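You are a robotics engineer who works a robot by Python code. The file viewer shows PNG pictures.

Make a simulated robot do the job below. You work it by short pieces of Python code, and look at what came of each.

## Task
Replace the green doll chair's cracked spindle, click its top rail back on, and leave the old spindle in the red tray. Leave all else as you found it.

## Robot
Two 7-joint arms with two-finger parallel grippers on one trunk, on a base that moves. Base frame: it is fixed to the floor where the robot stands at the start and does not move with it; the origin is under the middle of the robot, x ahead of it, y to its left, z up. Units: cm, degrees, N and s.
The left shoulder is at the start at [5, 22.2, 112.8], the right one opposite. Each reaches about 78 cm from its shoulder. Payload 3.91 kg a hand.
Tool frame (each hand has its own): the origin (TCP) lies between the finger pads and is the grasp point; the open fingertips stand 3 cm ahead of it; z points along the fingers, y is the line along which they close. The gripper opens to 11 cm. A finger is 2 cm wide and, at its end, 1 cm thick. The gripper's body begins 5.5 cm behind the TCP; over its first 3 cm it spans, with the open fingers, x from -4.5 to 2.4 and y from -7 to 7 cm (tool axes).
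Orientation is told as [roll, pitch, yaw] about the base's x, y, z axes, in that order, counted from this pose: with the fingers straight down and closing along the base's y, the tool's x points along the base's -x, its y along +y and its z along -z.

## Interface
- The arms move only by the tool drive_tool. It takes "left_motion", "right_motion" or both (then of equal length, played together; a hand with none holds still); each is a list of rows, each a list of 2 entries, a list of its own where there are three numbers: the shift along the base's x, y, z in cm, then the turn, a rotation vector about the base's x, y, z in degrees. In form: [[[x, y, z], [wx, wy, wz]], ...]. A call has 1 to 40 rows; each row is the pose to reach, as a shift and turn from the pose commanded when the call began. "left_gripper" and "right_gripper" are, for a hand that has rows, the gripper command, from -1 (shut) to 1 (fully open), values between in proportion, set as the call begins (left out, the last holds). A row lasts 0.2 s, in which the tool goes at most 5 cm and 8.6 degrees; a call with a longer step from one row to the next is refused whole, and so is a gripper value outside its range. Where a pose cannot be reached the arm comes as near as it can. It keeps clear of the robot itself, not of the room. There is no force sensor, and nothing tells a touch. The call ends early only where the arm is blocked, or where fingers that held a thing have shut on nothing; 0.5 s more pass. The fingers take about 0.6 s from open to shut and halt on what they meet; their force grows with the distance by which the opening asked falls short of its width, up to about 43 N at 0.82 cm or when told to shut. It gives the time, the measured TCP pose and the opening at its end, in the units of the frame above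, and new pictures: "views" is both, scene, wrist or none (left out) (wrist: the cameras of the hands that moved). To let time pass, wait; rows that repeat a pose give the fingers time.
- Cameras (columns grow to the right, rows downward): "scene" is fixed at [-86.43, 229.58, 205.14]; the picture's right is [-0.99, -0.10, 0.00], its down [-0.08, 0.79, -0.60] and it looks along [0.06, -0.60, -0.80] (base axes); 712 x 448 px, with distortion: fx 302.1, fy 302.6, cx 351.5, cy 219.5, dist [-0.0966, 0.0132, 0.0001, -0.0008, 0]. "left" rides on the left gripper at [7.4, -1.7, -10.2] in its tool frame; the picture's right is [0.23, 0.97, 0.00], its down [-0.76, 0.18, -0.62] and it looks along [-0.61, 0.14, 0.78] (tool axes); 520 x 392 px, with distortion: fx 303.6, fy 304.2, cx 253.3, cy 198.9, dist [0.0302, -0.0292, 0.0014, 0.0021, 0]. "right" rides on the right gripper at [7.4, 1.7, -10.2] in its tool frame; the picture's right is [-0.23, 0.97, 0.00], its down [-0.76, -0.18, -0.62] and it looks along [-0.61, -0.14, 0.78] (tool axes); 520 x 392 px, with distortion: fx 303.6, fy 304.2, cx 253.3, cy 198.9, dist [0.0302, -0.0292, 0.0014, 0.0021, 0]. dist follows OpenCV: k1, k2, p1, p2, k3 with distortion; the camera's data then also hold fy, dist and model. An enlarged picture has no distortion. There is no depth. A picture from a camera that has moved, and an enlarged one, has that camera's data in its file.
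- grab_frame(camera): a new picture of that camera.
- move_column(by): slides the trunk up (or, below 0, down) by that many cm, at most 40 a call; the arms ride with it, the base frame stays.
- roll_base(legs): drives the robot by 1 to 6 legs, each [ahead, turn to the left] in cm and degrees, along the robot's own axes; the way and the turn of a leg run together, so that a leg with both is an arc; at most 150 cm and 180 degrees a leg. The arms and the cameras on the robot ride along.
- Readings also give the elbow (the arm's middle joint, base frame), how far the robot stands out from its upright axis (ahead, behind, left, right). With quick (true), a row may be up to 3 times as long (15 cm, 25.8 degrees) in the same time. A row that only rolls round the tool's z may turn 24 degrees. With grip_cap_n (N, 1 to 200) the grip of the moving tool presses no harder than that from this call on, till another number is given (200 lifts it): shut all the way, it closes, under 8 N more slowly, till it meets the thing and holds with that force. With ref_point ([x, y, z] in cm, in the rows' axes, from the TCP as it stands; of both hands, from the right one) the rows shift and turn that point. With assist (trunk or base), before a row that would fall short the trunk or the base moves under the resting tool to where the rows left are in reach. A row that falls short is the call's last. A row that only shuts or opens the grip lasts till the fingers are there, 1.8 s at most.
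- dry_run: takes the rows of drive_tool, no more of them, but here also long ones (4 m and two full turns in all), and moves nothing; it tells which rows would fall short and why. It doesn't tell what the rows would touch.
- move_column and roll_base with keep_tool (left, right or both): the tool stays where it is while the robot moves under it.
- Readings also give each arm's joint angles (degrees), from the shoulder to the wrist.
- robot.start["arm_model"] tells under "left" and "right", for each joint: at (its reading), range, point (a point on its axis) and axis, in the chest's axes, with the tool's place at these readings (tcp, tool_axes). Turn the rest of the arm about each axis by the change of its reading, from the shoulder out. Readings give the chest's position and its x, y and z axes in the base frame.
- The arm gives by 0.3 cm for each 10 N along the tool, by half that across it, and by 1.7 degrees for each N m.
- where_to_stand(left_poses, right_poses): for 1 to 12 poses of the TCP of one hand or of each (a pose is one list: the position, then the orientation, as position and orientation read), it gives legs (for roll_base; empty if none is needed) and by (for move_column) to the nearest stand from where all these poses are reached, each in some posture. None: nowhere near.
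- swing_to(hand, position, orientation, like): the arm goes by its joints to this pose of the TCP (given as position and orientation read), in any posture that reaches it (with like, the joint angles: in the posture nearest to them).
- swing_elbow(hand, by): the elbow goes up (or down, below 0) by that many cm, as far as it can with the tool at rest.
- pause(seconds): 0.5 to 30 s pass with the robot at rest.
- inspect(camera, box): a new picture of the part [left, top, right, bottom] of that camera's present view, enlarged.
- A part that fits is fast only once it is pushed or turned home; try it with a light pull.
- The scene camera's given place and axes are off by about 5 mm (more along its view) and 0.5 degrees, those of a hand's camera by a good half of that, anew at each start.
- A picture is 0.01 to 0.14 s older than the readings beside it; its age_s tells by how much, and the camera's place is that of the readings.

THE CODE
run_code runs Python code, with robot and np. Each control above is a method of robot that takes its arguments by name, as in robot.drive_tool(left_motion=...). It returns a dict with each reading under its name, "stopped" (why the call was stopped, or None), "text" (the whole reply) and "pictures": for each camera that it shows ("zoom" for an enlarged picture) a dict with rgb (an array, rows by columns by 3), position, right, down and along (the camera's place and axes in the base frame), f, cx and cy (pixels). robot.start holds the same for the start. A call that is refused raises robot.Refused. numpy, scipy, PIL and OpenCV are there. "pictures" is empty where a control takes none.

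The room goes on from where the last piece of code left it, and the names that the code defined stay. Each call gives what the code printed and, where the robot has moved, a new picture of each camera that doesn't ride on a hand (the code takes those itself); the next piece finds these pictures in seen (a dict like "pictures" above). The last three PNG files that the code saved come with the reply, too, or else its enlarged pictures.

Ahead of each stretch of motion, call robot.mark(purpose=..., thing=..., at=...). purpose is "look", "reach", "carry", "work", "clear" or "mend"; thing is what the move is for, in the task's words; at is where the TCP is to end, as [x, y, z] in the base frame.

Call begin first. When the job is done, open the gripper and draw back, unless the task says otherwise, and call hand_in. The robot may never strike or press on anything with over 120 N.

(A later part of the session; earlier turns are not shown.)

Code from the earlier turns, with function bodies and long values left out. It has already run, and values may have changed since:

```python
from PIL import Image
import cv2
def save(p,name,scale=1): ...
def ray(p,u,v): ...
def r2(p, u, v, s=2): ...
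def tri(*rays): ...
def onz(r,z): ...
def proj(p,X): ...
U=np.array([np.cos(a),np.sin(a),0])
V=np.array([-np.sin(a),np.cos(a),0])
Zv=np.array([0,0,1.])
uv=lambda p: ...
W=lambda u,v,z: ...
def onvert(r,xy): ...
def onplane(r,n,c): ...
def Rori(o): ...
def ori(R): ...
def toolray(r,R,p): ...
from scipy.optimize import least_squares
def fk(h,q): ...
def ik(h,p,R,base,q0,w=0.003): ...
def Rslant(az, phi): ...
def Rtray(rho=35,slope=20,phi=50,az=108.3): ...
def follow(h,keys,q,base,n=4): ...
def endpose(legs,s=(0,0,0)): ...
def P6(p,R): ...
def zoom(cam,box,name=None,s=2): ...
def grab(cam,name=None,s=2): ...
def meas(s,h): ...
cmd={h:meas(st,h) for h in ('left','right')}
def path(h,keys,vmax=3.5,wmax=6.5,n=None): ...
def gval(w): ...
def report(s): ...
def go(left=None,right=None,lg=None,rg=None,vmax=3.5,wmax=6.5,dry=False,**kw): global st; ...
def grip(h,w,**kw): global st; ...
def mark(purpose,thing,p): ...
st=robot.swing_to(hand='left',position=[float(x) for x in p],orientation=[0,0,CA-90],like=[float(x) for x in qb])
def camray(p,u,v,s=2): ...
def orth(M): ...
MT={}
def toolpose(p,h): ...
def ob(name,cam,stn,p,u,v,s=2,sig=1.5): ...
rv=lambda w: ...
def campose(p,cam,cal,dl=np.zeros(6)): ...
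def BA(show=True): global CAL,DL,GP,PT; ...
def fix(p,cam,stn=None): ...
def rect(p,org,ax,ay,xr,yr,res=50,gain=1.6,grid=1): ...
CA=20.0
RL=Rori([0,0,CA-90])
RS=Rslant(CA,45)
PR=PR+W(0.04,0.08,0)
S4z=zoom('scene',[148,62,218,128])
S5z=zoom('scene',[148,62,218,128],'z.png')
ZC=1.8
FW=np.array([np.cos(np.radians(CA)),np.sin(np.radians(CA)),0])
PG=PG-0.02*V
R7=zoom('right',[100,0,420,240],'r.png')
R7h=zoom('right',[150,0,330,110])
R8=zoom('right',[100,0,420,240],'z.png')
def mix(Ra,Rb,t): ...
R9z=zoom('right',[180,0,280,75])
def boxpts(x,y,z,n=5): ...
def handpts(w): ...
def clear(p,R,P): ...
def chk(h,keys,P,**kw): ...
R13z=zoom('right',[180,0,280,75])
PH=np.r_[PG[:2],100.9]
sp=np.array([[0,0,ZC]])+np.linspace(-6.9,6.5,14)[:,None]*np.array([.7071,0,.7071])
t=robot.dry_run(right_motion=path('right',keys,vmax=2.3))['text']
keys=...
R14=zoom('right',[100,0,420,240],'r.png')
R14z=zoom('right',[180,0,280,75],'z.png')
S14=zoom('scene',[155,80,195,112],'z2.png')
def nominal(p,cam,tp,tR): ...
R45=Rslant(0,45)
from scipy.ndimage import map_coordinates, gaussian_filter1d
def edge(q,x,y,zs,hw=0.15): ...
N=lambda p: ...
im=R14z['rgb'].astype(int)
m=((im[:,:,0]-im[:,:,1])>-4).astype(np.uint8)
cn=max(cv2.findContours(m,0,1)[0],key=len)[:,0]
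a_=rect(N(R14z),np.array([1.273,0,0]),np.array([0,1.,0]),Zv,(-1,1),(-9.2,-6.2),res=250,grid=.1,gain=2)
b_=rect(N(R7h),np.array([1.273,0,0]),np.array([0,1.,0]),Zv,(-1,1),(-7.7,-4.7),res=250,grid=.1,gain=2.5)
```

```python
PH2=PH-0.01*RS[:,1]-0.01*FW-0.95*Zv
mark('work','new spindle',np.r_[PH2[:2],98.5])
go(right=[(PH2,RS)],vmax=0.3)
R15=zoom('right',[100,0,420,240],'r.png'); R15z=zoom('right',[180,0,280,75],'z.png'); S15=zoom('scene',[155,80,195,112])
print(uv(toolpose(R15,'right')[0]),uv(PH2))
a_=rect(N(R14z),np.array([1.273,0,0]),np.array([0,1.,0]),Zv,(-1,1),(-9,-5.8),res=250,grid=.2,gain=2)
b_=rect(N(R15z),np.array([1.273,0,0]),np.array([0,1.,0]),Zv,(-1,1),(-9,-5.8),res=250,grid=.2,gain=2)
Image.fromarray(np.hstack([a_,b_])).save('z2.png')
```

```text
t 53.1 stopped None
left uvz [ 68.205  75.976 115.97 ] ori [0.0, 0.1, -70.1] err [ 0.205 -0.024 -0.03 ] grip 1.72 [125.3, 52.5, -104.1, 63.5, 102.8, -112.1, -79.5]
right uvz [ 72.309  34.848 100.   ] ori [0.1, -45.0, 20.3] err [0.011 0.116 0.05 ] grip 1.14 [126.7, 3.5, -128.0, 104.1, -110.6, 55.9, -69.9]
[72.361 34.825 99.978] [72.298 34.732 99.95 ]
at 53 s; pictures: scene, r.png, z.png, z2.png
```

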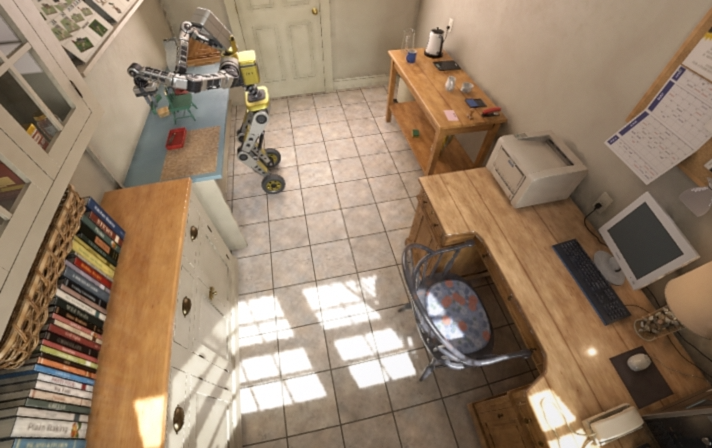

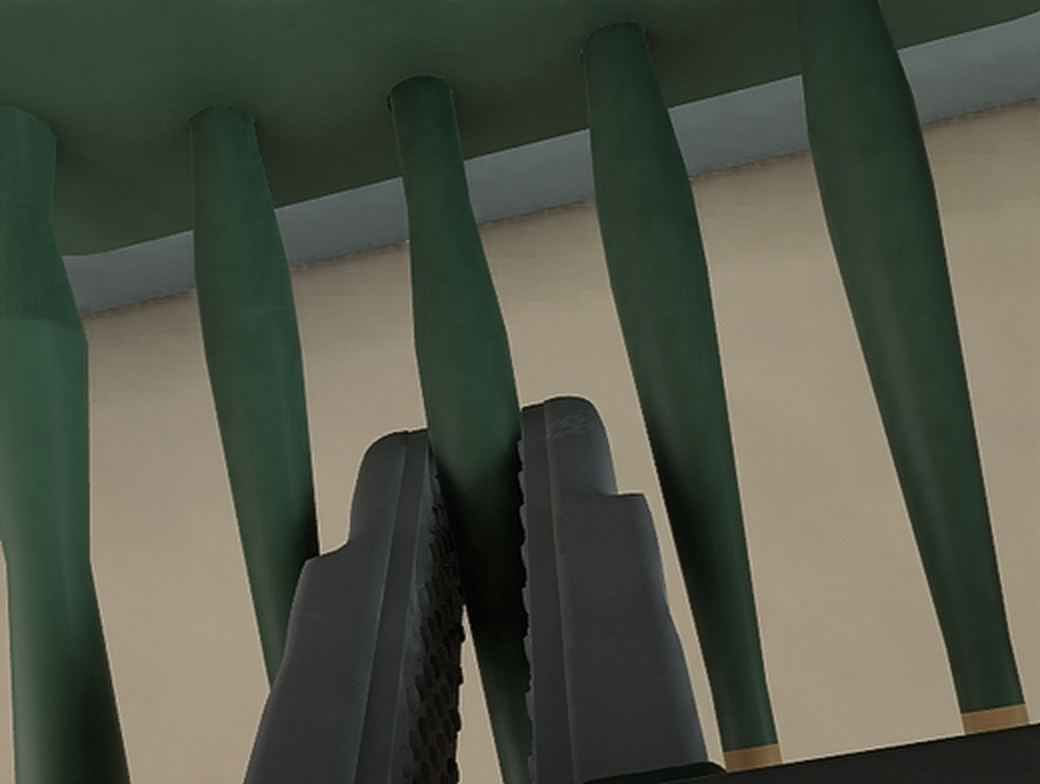

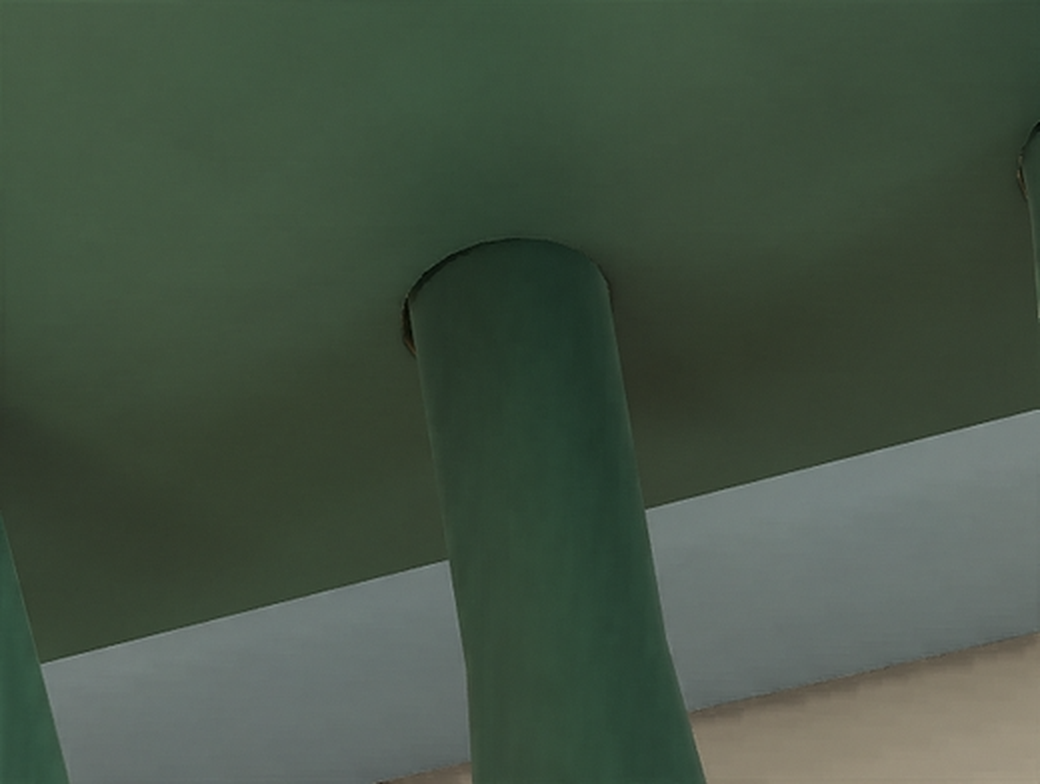

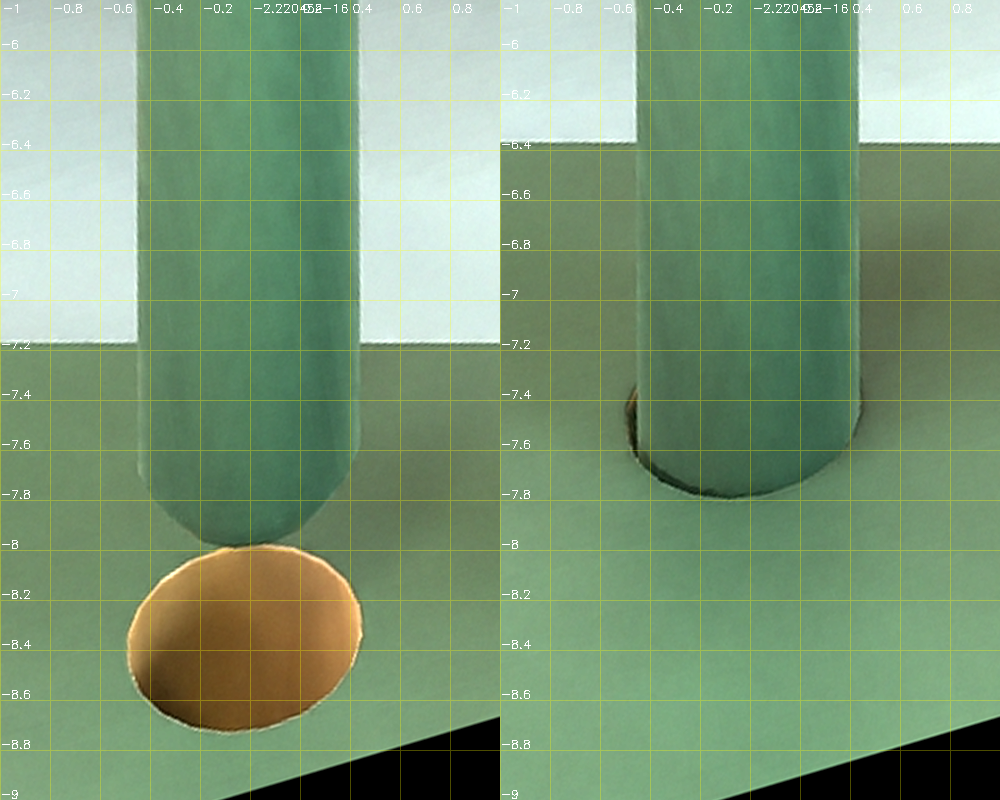

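```python
PH3=PH2-0.02*RS[:,1]-1.7*Zv
go(right=[(PH3,RS)],vmax=0.45)
R16=zoom('right',[100,0,420,240],'r.png'); R16z=zoom('right',[185,25,285,100]); S16=zoom('scene',[155,80,195,112],'z.png')
print(uv(toolpose(R16,'right')[0]),uv(PH3))
ims=[rect(N(p),np.array([1.273,0,0]),np.array([0,1.,0]),Zv,(-1,1),(-9,-4.5),res=180,grid=.25,gain=g) for p,g in ((R9z,1),(R7h,2),(R14z,2),(R16z,2))]
Image.fromarray(np.hstack(ims)).save('z2.png')
```

```text
t 54.5 stopped None
left uvz [ 68.177  75.986 115.99 ] ori [0.0, 0.1, -70.1] err [ 0.177 -0.014 -0.01 ] grip 1.72 [125.3, 52.5, -104.1, 63.5, 102.8, -112.1, -79.5]
right uvz [72.268 34.883 98.43 ] ori [0.2, -45.3, 20.2] err [-0.031  0.171  0.18 ] grip 1.14 [124.8, 2.8, -129.0, 104.2, -113.5, 55.8, -67.4]
[72.361 34.811 98.387] [72.299 34.712 98.25 ]
at 55 s; pictures: scene, r.png, z.png, z2.png
```

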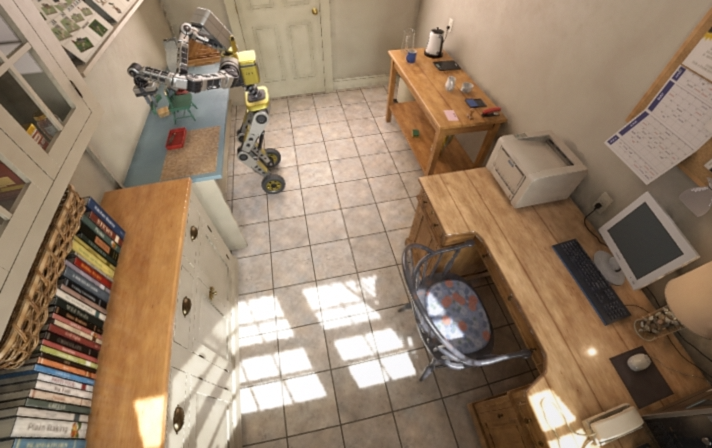

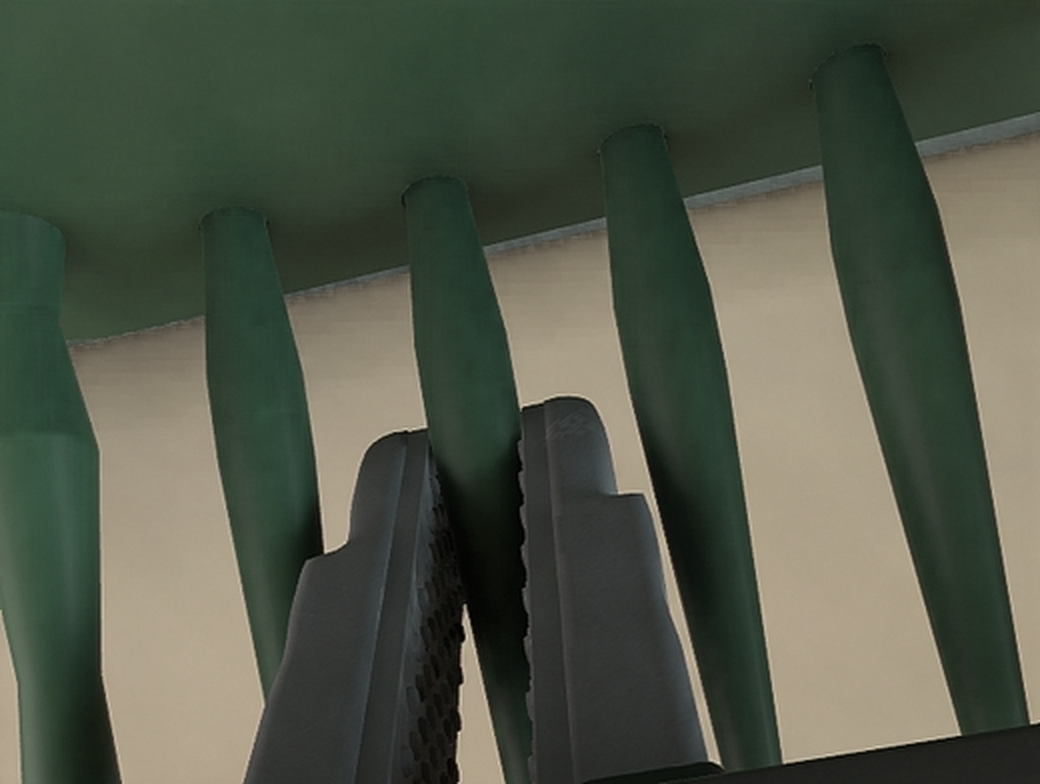

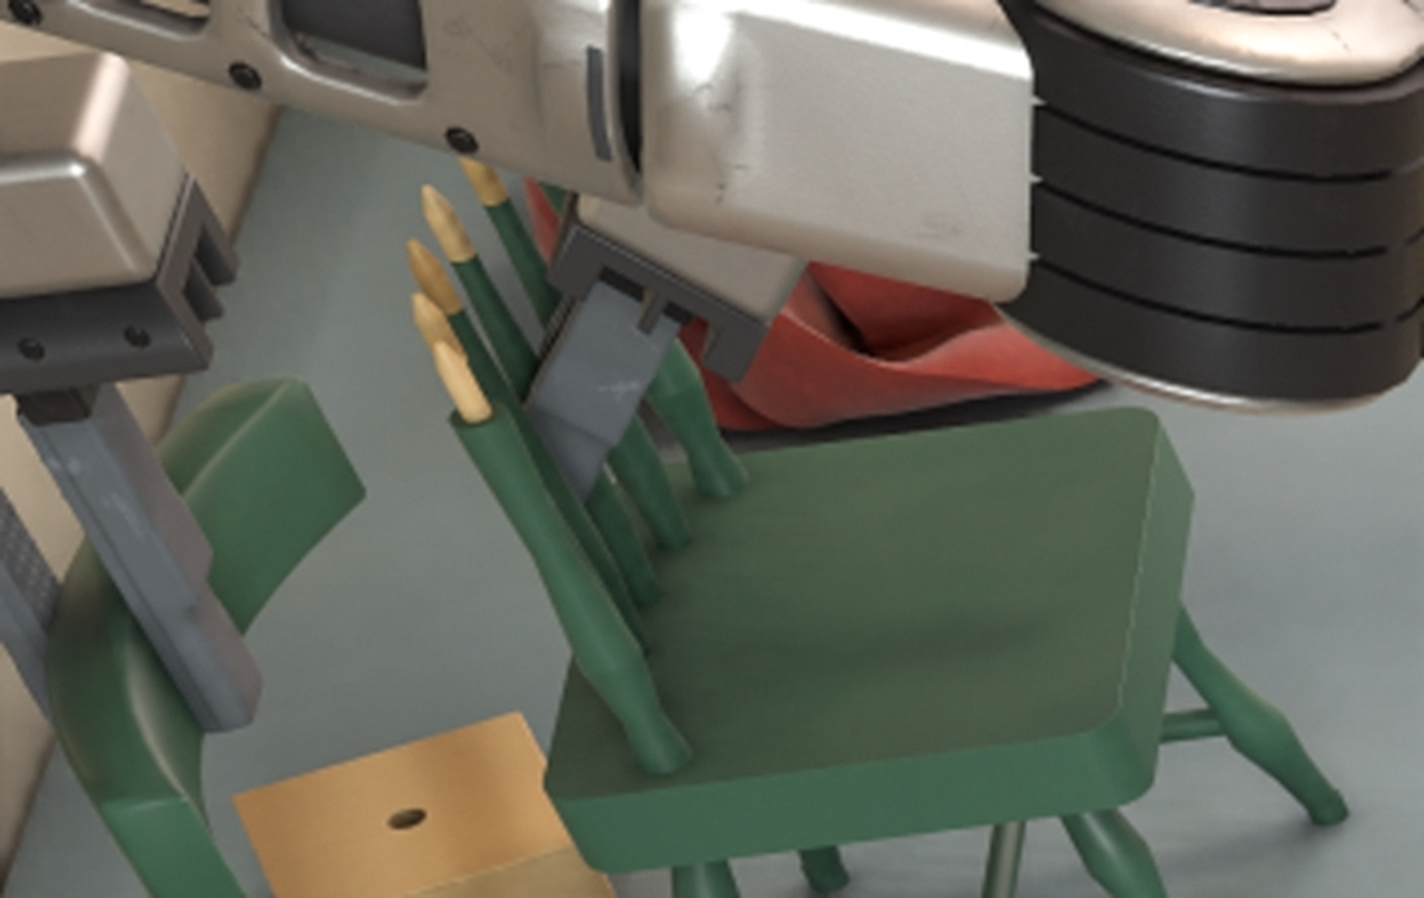

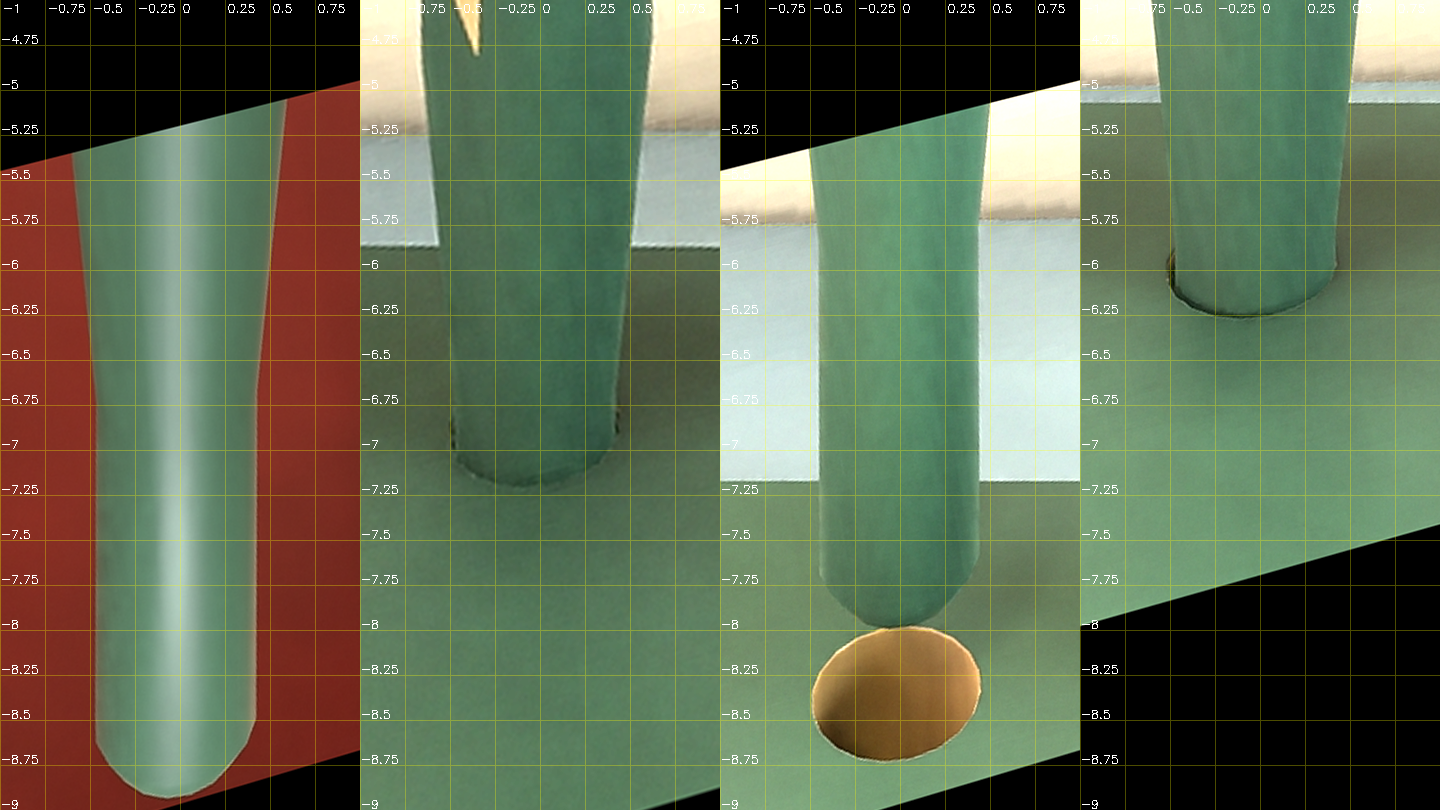

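```python
RV=Rslant(CA,55); PV=W(65.5,36.3,102.3)
mark('clear','new spindle',PV)
grip('right',1.7)
go(right=[(PH3-3.2*FW+0.6*Zv,RS)],vmax=1.5)
mark('carry','top rail',PR)
go(left=[(W(73.5,41,114.5),RL),(PR+5.5*Zv,RL),(PR+2.4*Zv,RL)],right=[(PV,RV)],rg=11)
st17=st; R17=grab('right','r.png'); L17=zoom('left',[150,60,380,250],'l.png'); S17=zoom('scene',[148,62,218,128],'z.png')
R17z=zoom('right',[110,140,440,290])
print(uv(toolpose(L17,'left')[0]),uv(toolpose(R17,'right')[0]))
```

```text
t 55.3 stopped None
left uvz [ 68.202  75.999 115.97 ] ori [-0.1, 0.1, -70.0] err [ 0.202 -0.001 -0.03 ] grip 1.72 [125.3, 52.5, -104.1, 63.5, 102.8, -112.1, -79.5]
right uvz [72.265 34.936 98.13 ] ori [-0.1, -44.9, 20.1] err [-0.034  0.224 -0.12 ] grip 1.87 [124.6, 2.4, -129.0, 103.8, -112.8, 56.0, -67.6]
t 56.6 stopped None
left uvz [ 68.199  75.989 115.97 ] ori [-0.1, 0.1, -70.0] err [ 0.199 -0.011 -0.03 ] grip 1.72 [125.3, 52.5, -104.1, 63.5, 102.8, -112.1, -79.5]
right uvz [69.112 34.768 98.91 ] ori [-0.1, -45.1, 20.0] err [0.012 0.151 0.06 ] grip 1.87 [128.0, 2.3, -127.7, 110.4, -112.5, 58.3, -62.8]
t 60.0 stopped None
left uvz [ 73.64  36.23 107.86] ori [0.0, 0.1, -70.0] err [ 0.04 -0.    0.06] grip 1.72 [112.0, 5.4, -100.4, 58.5, 112.9, -94.7, -38.4]
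right uvz [ 65.589  36.407 102.36 ] ori [0.0, -54.6, 20.0] err [0.089 0.107 0.06 ] grip 10.98 [133.5, -2.2, -123.5, 117.6, -116.9, 67.7, -51.2]
[ 73.58   36.136 107.821] [ 65.696  36.434 102.311]
at 60 s; pictures: scene, r.png, l.png, z.png
```

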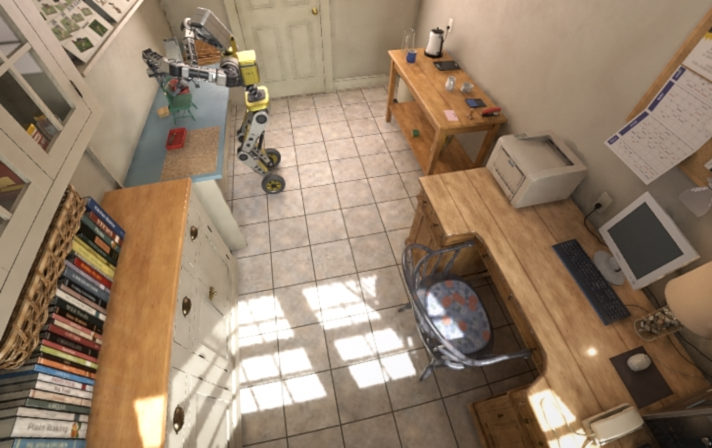

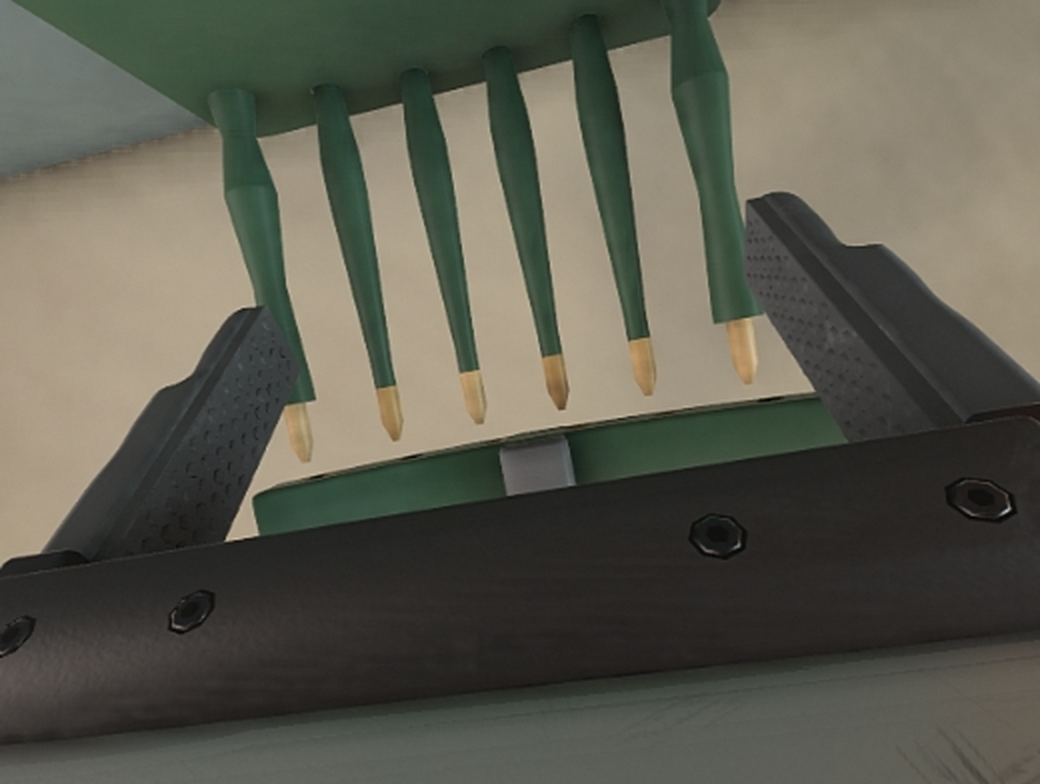

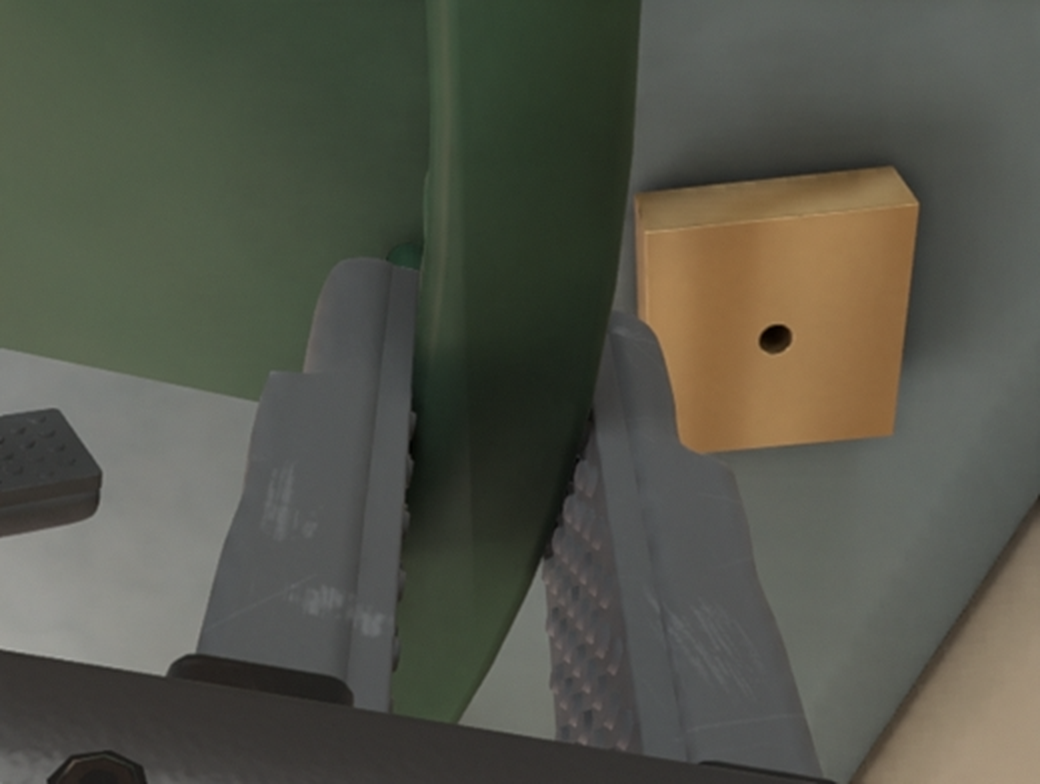

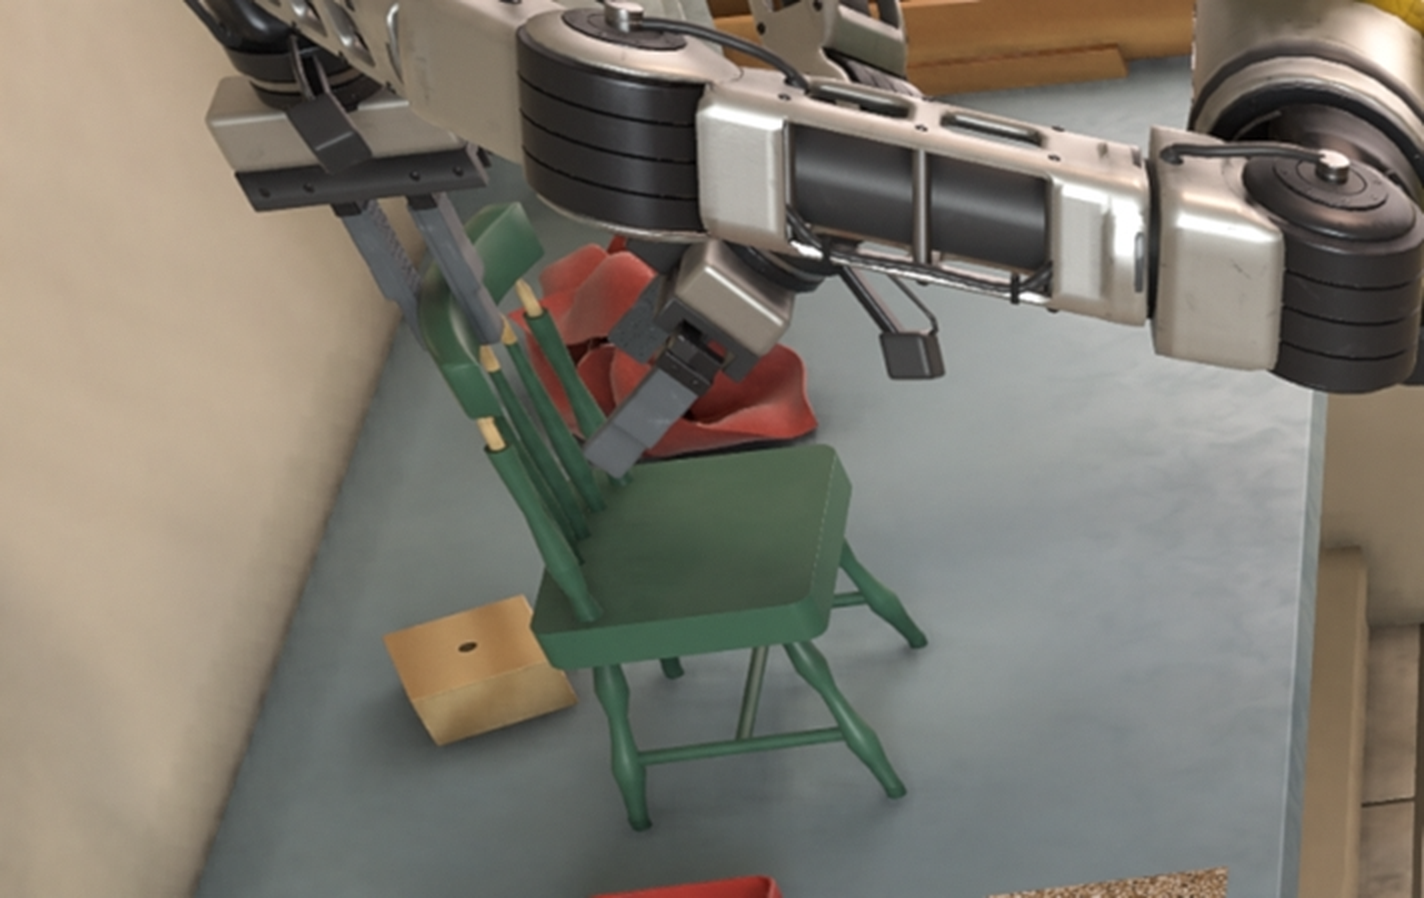

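```python
def avgzoom(cam,box,n=4):
    ps=[zoom(cam,box) for _ in range(n)]; q=dict(ps[0]); q['rgb']=np.mean([p['rgb'] for p in ps],0).round().astype(np.uint8); return q
S17=avgzoom('scene',[148,62,218,128])
def feat(p):
    f=p['rgb'].astype(np.float32); return cv2.GaussianBlur(np.log(f.mean(2)+10),(0,0),.8)
def shift(A,B,u,v,h=10):
    u,v=int(u/2),int(v/2); T=feat(A)[v-h:v+h+1,u-h:u+h+1]; M=np.array([[1,0,u-h],[0,1,v-h]],np.float32)
    cc,M=cv2.findTransformECC(T,feat(B),M,cv2.MOTION_TRANSLATION,(3,200,1e-6),None,1); return np.array([u,v]),M[:,2]-[u-h,v-h],cc
qS=fix(S17,'scene'); A_=[];B_=[]
for n,(u,v,zz) in dict(fL=(899,785,80.3),fR=(916,637,80.3),bL=(643,823,80.3),bR=(671,680,80),sFL=(826,630,90),sFR=(834,456,92.5),sBL=(552,662,90),blk=(440,738,80),blk2=(390,638,83),tray=(770,876,83)).items():
    try:
        c_,d_,cc=shift(S5z,S17,u,v); a_=onz(ray(qS,*c_),zz); b_=onz(ray(qS,*(c_+d_)),zz); print(n,d_,round(cc,3),uv(a_),uv(b_-a_))
        if n[0] in 'fs' or n in('bL','bR'): A_.append(a_);B_.append(c_+d_)
    except Exception as ex: print(n,'fail')
A_=np.array(A_);B_=np.array(B_)
s=least_squares(lambda x:(proj(qS,(A_-PR)@rv([0,0,x[2]]).T+PR+W(x[0],x[1],0))-B_).ravel(),[0,0,0.],loss='soft_l1',f_scale=.2); print(s.x,s.fun)
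R17z=avgzoom('right',[110,140,440,290],2)
Image.fromarray(rect(fix(R17z,'right'),W(73.3,0,0),V,Zv,(26.5,45.5),(100,107),res=75,grid=.5,gain=1.3)).save('z.png')
Ra=avgzoom('right',[120,185,220,260],2); Rb_=avgzoom('right',[300,145,400,220],2); Rc=avgzoom('right',[210,165,310,240],2)
Image.fromarray(np.vstack([rect(fix(p,'right'),W(73.3,0,0),V,Zv,(v0,v0+6),(103.4,105.4),res=170,grid=.25,gain=1.4) for p,v0 in ((Ra,27),(Rc,33),(Rb_,39))])).save('z2.png')
```

```text
fL [-2.549 -0.72 ] 0.99 [60.948 42.88  80.3  ] [ 0.303 -0.209  0.   ]
fR [-0.072 -0.974] 0.999 [61.381 27.432 80.3  ] [ 0.029 -0.217  0.   ]
bL [-2.294 -2.126] 0.986 [74.945 43.565 80.3  ] [ 0.315 -0.483  0.   ]
bR [ 0.193 -2.233] 0.994 [75.501 28.577 80.   ] [ 0.04  -0.482  0.   ]
sFL [-2.429 -0.891] 0.996 [60.828 42.642 90.   ] [ 0.285 -0.241  0.   ]
sFR [ 0.114 -0.791] 0.992 [60.8   28.754 92.5  ] [ 0.006 -0.173  0.   ]
sBL [-2.357 -2.12 ] 0.994 [75.311 42.656 90.   ] [ 0.319 -0.487  0.   ]
blk [0.077 0.179] 0.999 [87.933 31.895 80.   ] [-0.015  0.04   0.   ]
blk2 [ 1.176 -0.099] 0.852 [90.228 25.715 83.   ] [-0.132  0.008  0.   ]
tray [-0.093 -0.08 ] 0.997 [65.491 54.655 83.   ] [ 0.012 -0.017  0.   ]
[ 0.178 -0.448 -1.061] [ 0.006 -0.028  0.105 -0.027  0.004  0.045  0.045 -0.008 -0.155  0.155
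 -0.288 -0.133  0.208  0.005]
at 60 s; pictures: z.png, z2.png
```

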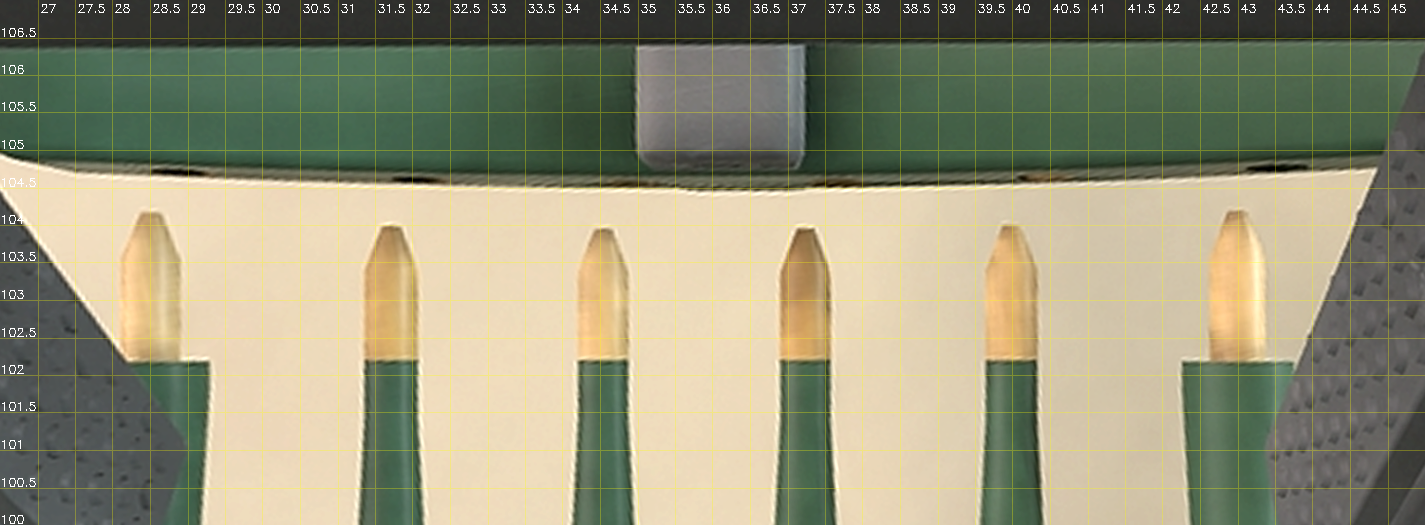

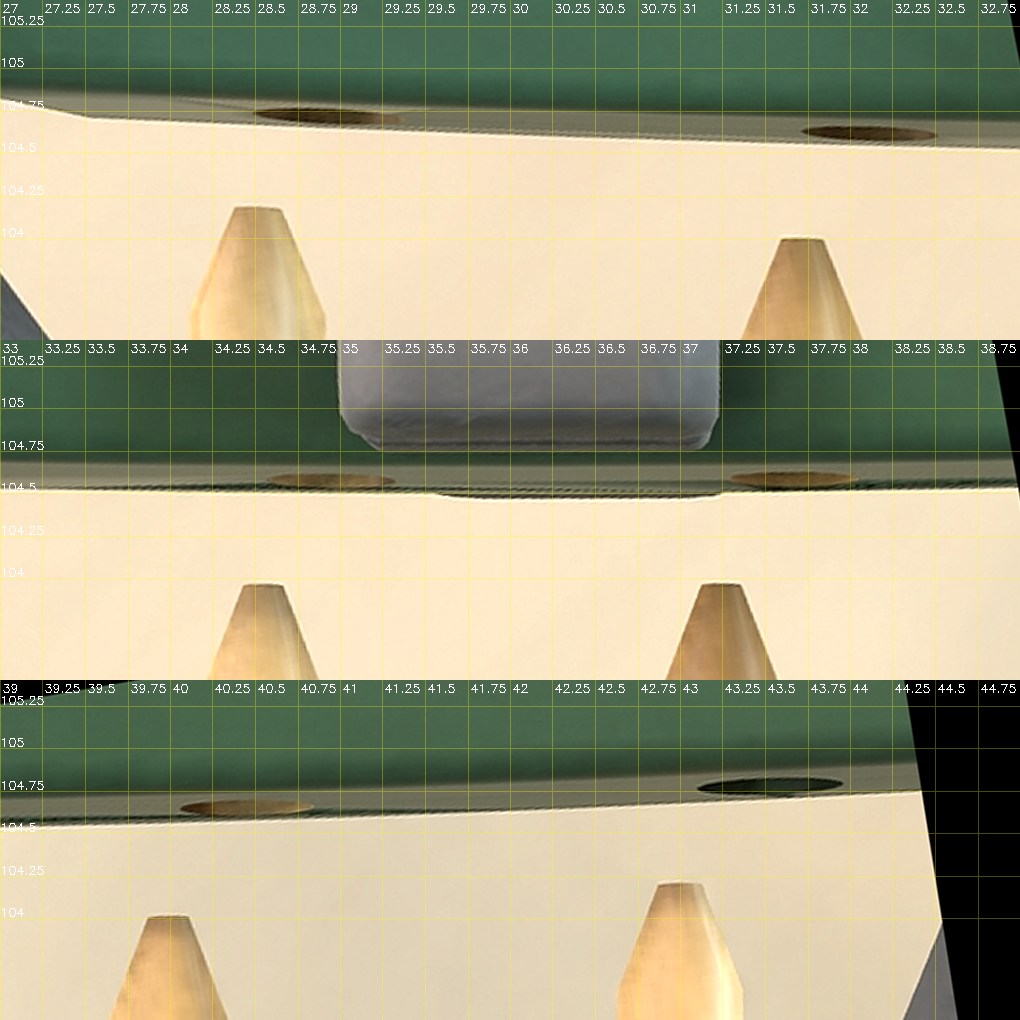

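```python
def shift2(A,B,u,v,g,h=10):
    u,v=int(u/2),int(v/2); T=feat(A)[v-h:v+h+1,u-h:u+h+1]; M=np.array([[1,0,u-h+g[0]],[0,1,v-h+g[1]]],np.float32)
    cc,M=cv2.findTransformECC(T,feat(B),M,cv2.MOTION_TRANSLATION,(3,200,1e-6),None,1); return np.array([u,v]),M[:,2]-[u-h,v-h],cc
dus=[]
for (u,v,zz) in [(455,320,107.8),(462,368,107.6),(440,290,107.8),(415,180,114)]:
    a_=onz(ray(qS,u//2,v//2),zz); g=(proj(qS,a_-2.4*Zv)-proj(qS,a_))[0]
    c_,d_,cc=shift2(S17,S4z,u,v,g,7); b_=onplane(ray(qS,*(c_+d_)),V,a_@V); print(uv(b_-a_),cc); dus.append(uv(b_-a_)[0])
du=float(np.clip(np.median(dus),-.1,.1))
PR2=PR+W(0.18+du,-0.44,0); RL2=rv([0,0,-1.06])@RL
mark('carry','top rail',PR2)
go(left=[(PR2+2.08*Zv,RL2)],vmax=0.4)
def strip():
    global Ra,Rb_,Rc
    Ra=zoom('right',[120,180,220,255]); Rb_=zoom('right',[300,145,400,220]); Rc=zoom('right',[210,165,310,240])
    return lambda zr,res=170: Image.fromarray(np.vstack([rect(fix(p,'right'),W(73.3,0,0),V,Zv,(v0,v0+6),zr,res=res,grid=.25,gain=1.4) for p,v0 in ((Ra,27),(Rc,33),(Rb_,39))]))
strip()((103.2,105.2)).save('z2.png'); S18=avgzoom('scene',[148,62,218,128]); save(S18,'z.png',2)
```

```text
[-0.007  0.    -2.422] 0.9972266194343555
[-0.003 -0.    -2.441] 0.9828970083633602
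[ 0.001  0.    -2.452] 0.9953769505622093
[-0.013 -0.    -2.419] 0.9820653962082944
t 61.0 stopped None
left uvz [ 73.793  35.8   107.48 ] ori [0.0, 0.0, -70.9] err [0.018 0.01  0.   ] grip 1.72 [111.4, 4.2, -100.3, 57.0, 112.6, -94.7, -39.5]
right uvz [ 65.589  36.407 102.33 ] ori [0.0, -54.6, 20.0] err [0.089 0.107 0.03 ] grip 10.98 [133.4, -2.2, -123.5, 117.6, -116.9, 67.7, -51.2]
at 61 s; pictures: scene, z2.png, z.png
```

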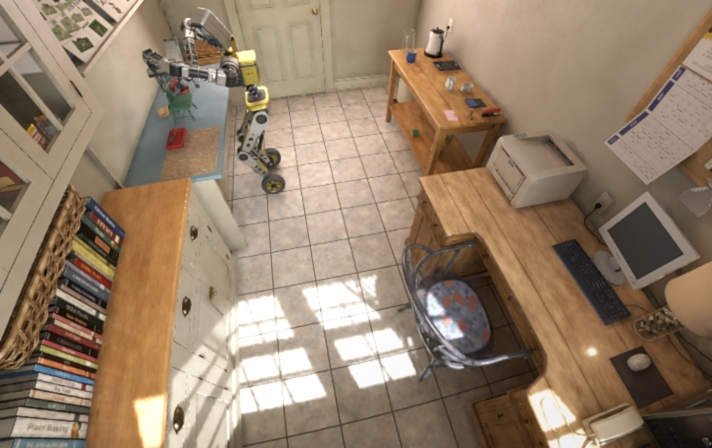

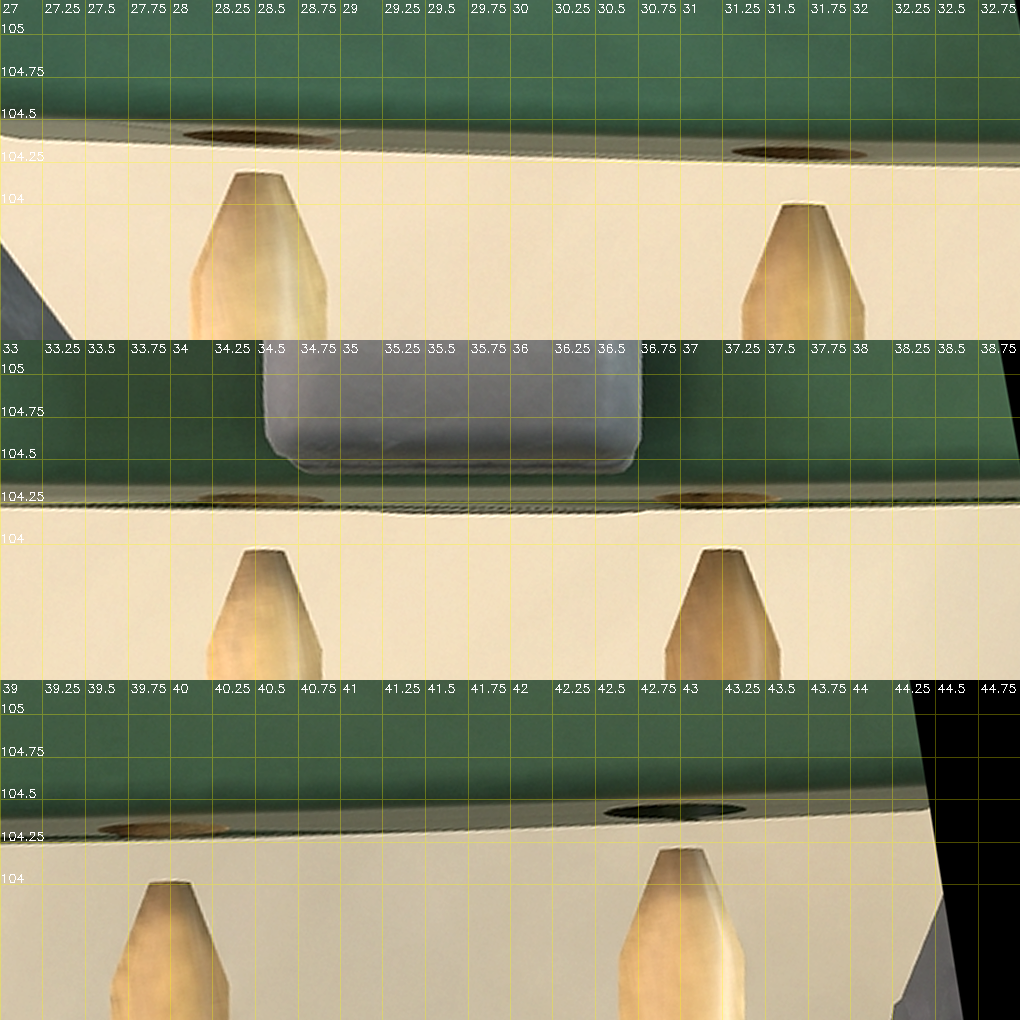

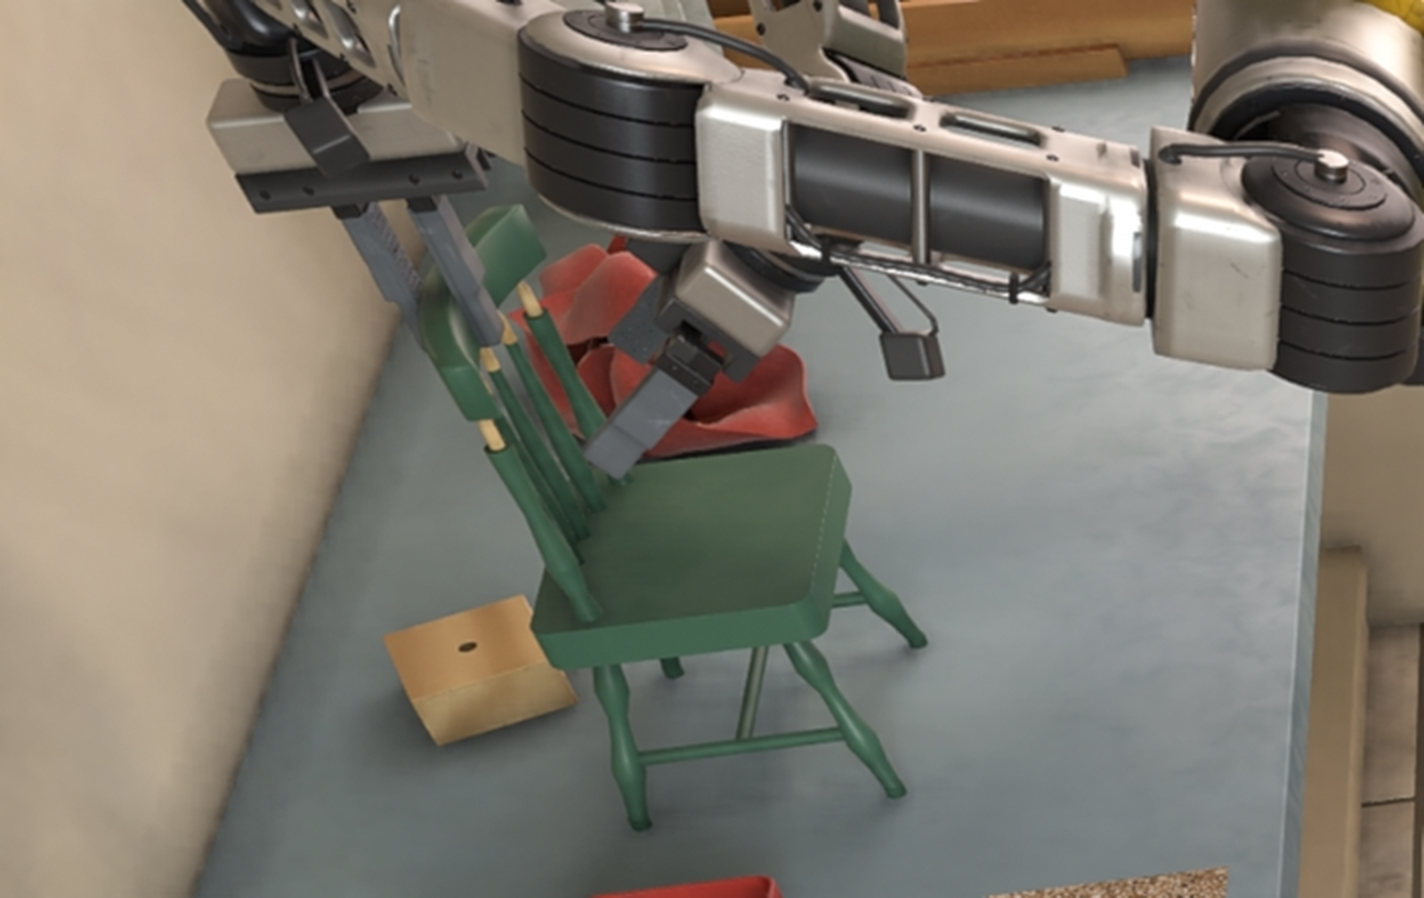

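```python
PR2=PR2+0.02*V
mark('work','top rail',PR2)
go(left=[(PR2+1.0*Zv,RL2)],vmax=0.35)
lag=st['left_position'][2]-cmd['left'][0][2]; print('lag',lag)
if lag<0.2:
    go(left=[(PR2-0.7*Zv,RL2)],vmax=0.35)
strip()((101.3,103.5)).save('z2.png'); S19=zoom('scene',[148,62,218,128],'z.png'); L19=zoom('left',[150,60,380,250],'l.png')
print(uv(toolpose(L19,'left')[0]))
```

```text
t 62.4 stopped None
left uvz [ 73.79   35.759 106.36 ] ori [0.0, 0.0, -70.9] err [ 0.015 -0.051 -0.04 ] grip 1.72 [110.4, 4.8, -100.5, 58.3, 111.9, -93.6, -38.9]
right uvz [ 65.589  36.407 102.33 ] ori [0.0, -54.6, 20.0] err [0.089 0.107 0.03 ] grip 10.98 [133.4, -2.2, -123.5, 117.6, -116.9, 67.7, -51.2]
lag -0.04000000000000625
t 63.9 stopped None
left uvz [ 73.724  35.686 105.32 ] ori [0.0, -0.1, -70.9] err [-0.051 -0.124  0.62 ] grip 1.72 [109.3, 5.2, -100.6, 59.3, 111.0, -92.6, -38.4]
right uvz [ 65.532  36.394 102.37 ] ori [0.0, -54.7, 20.0] err [0.032 0.094 0.07 ] grip 10.98 [133.4, -2.2, -123.5, 117.6, -116.9, 67.7, -51.1]
[ 73.683  35.69  105.451]
at 64 s; pictures: scene, z2.png, z.png, l.png
```

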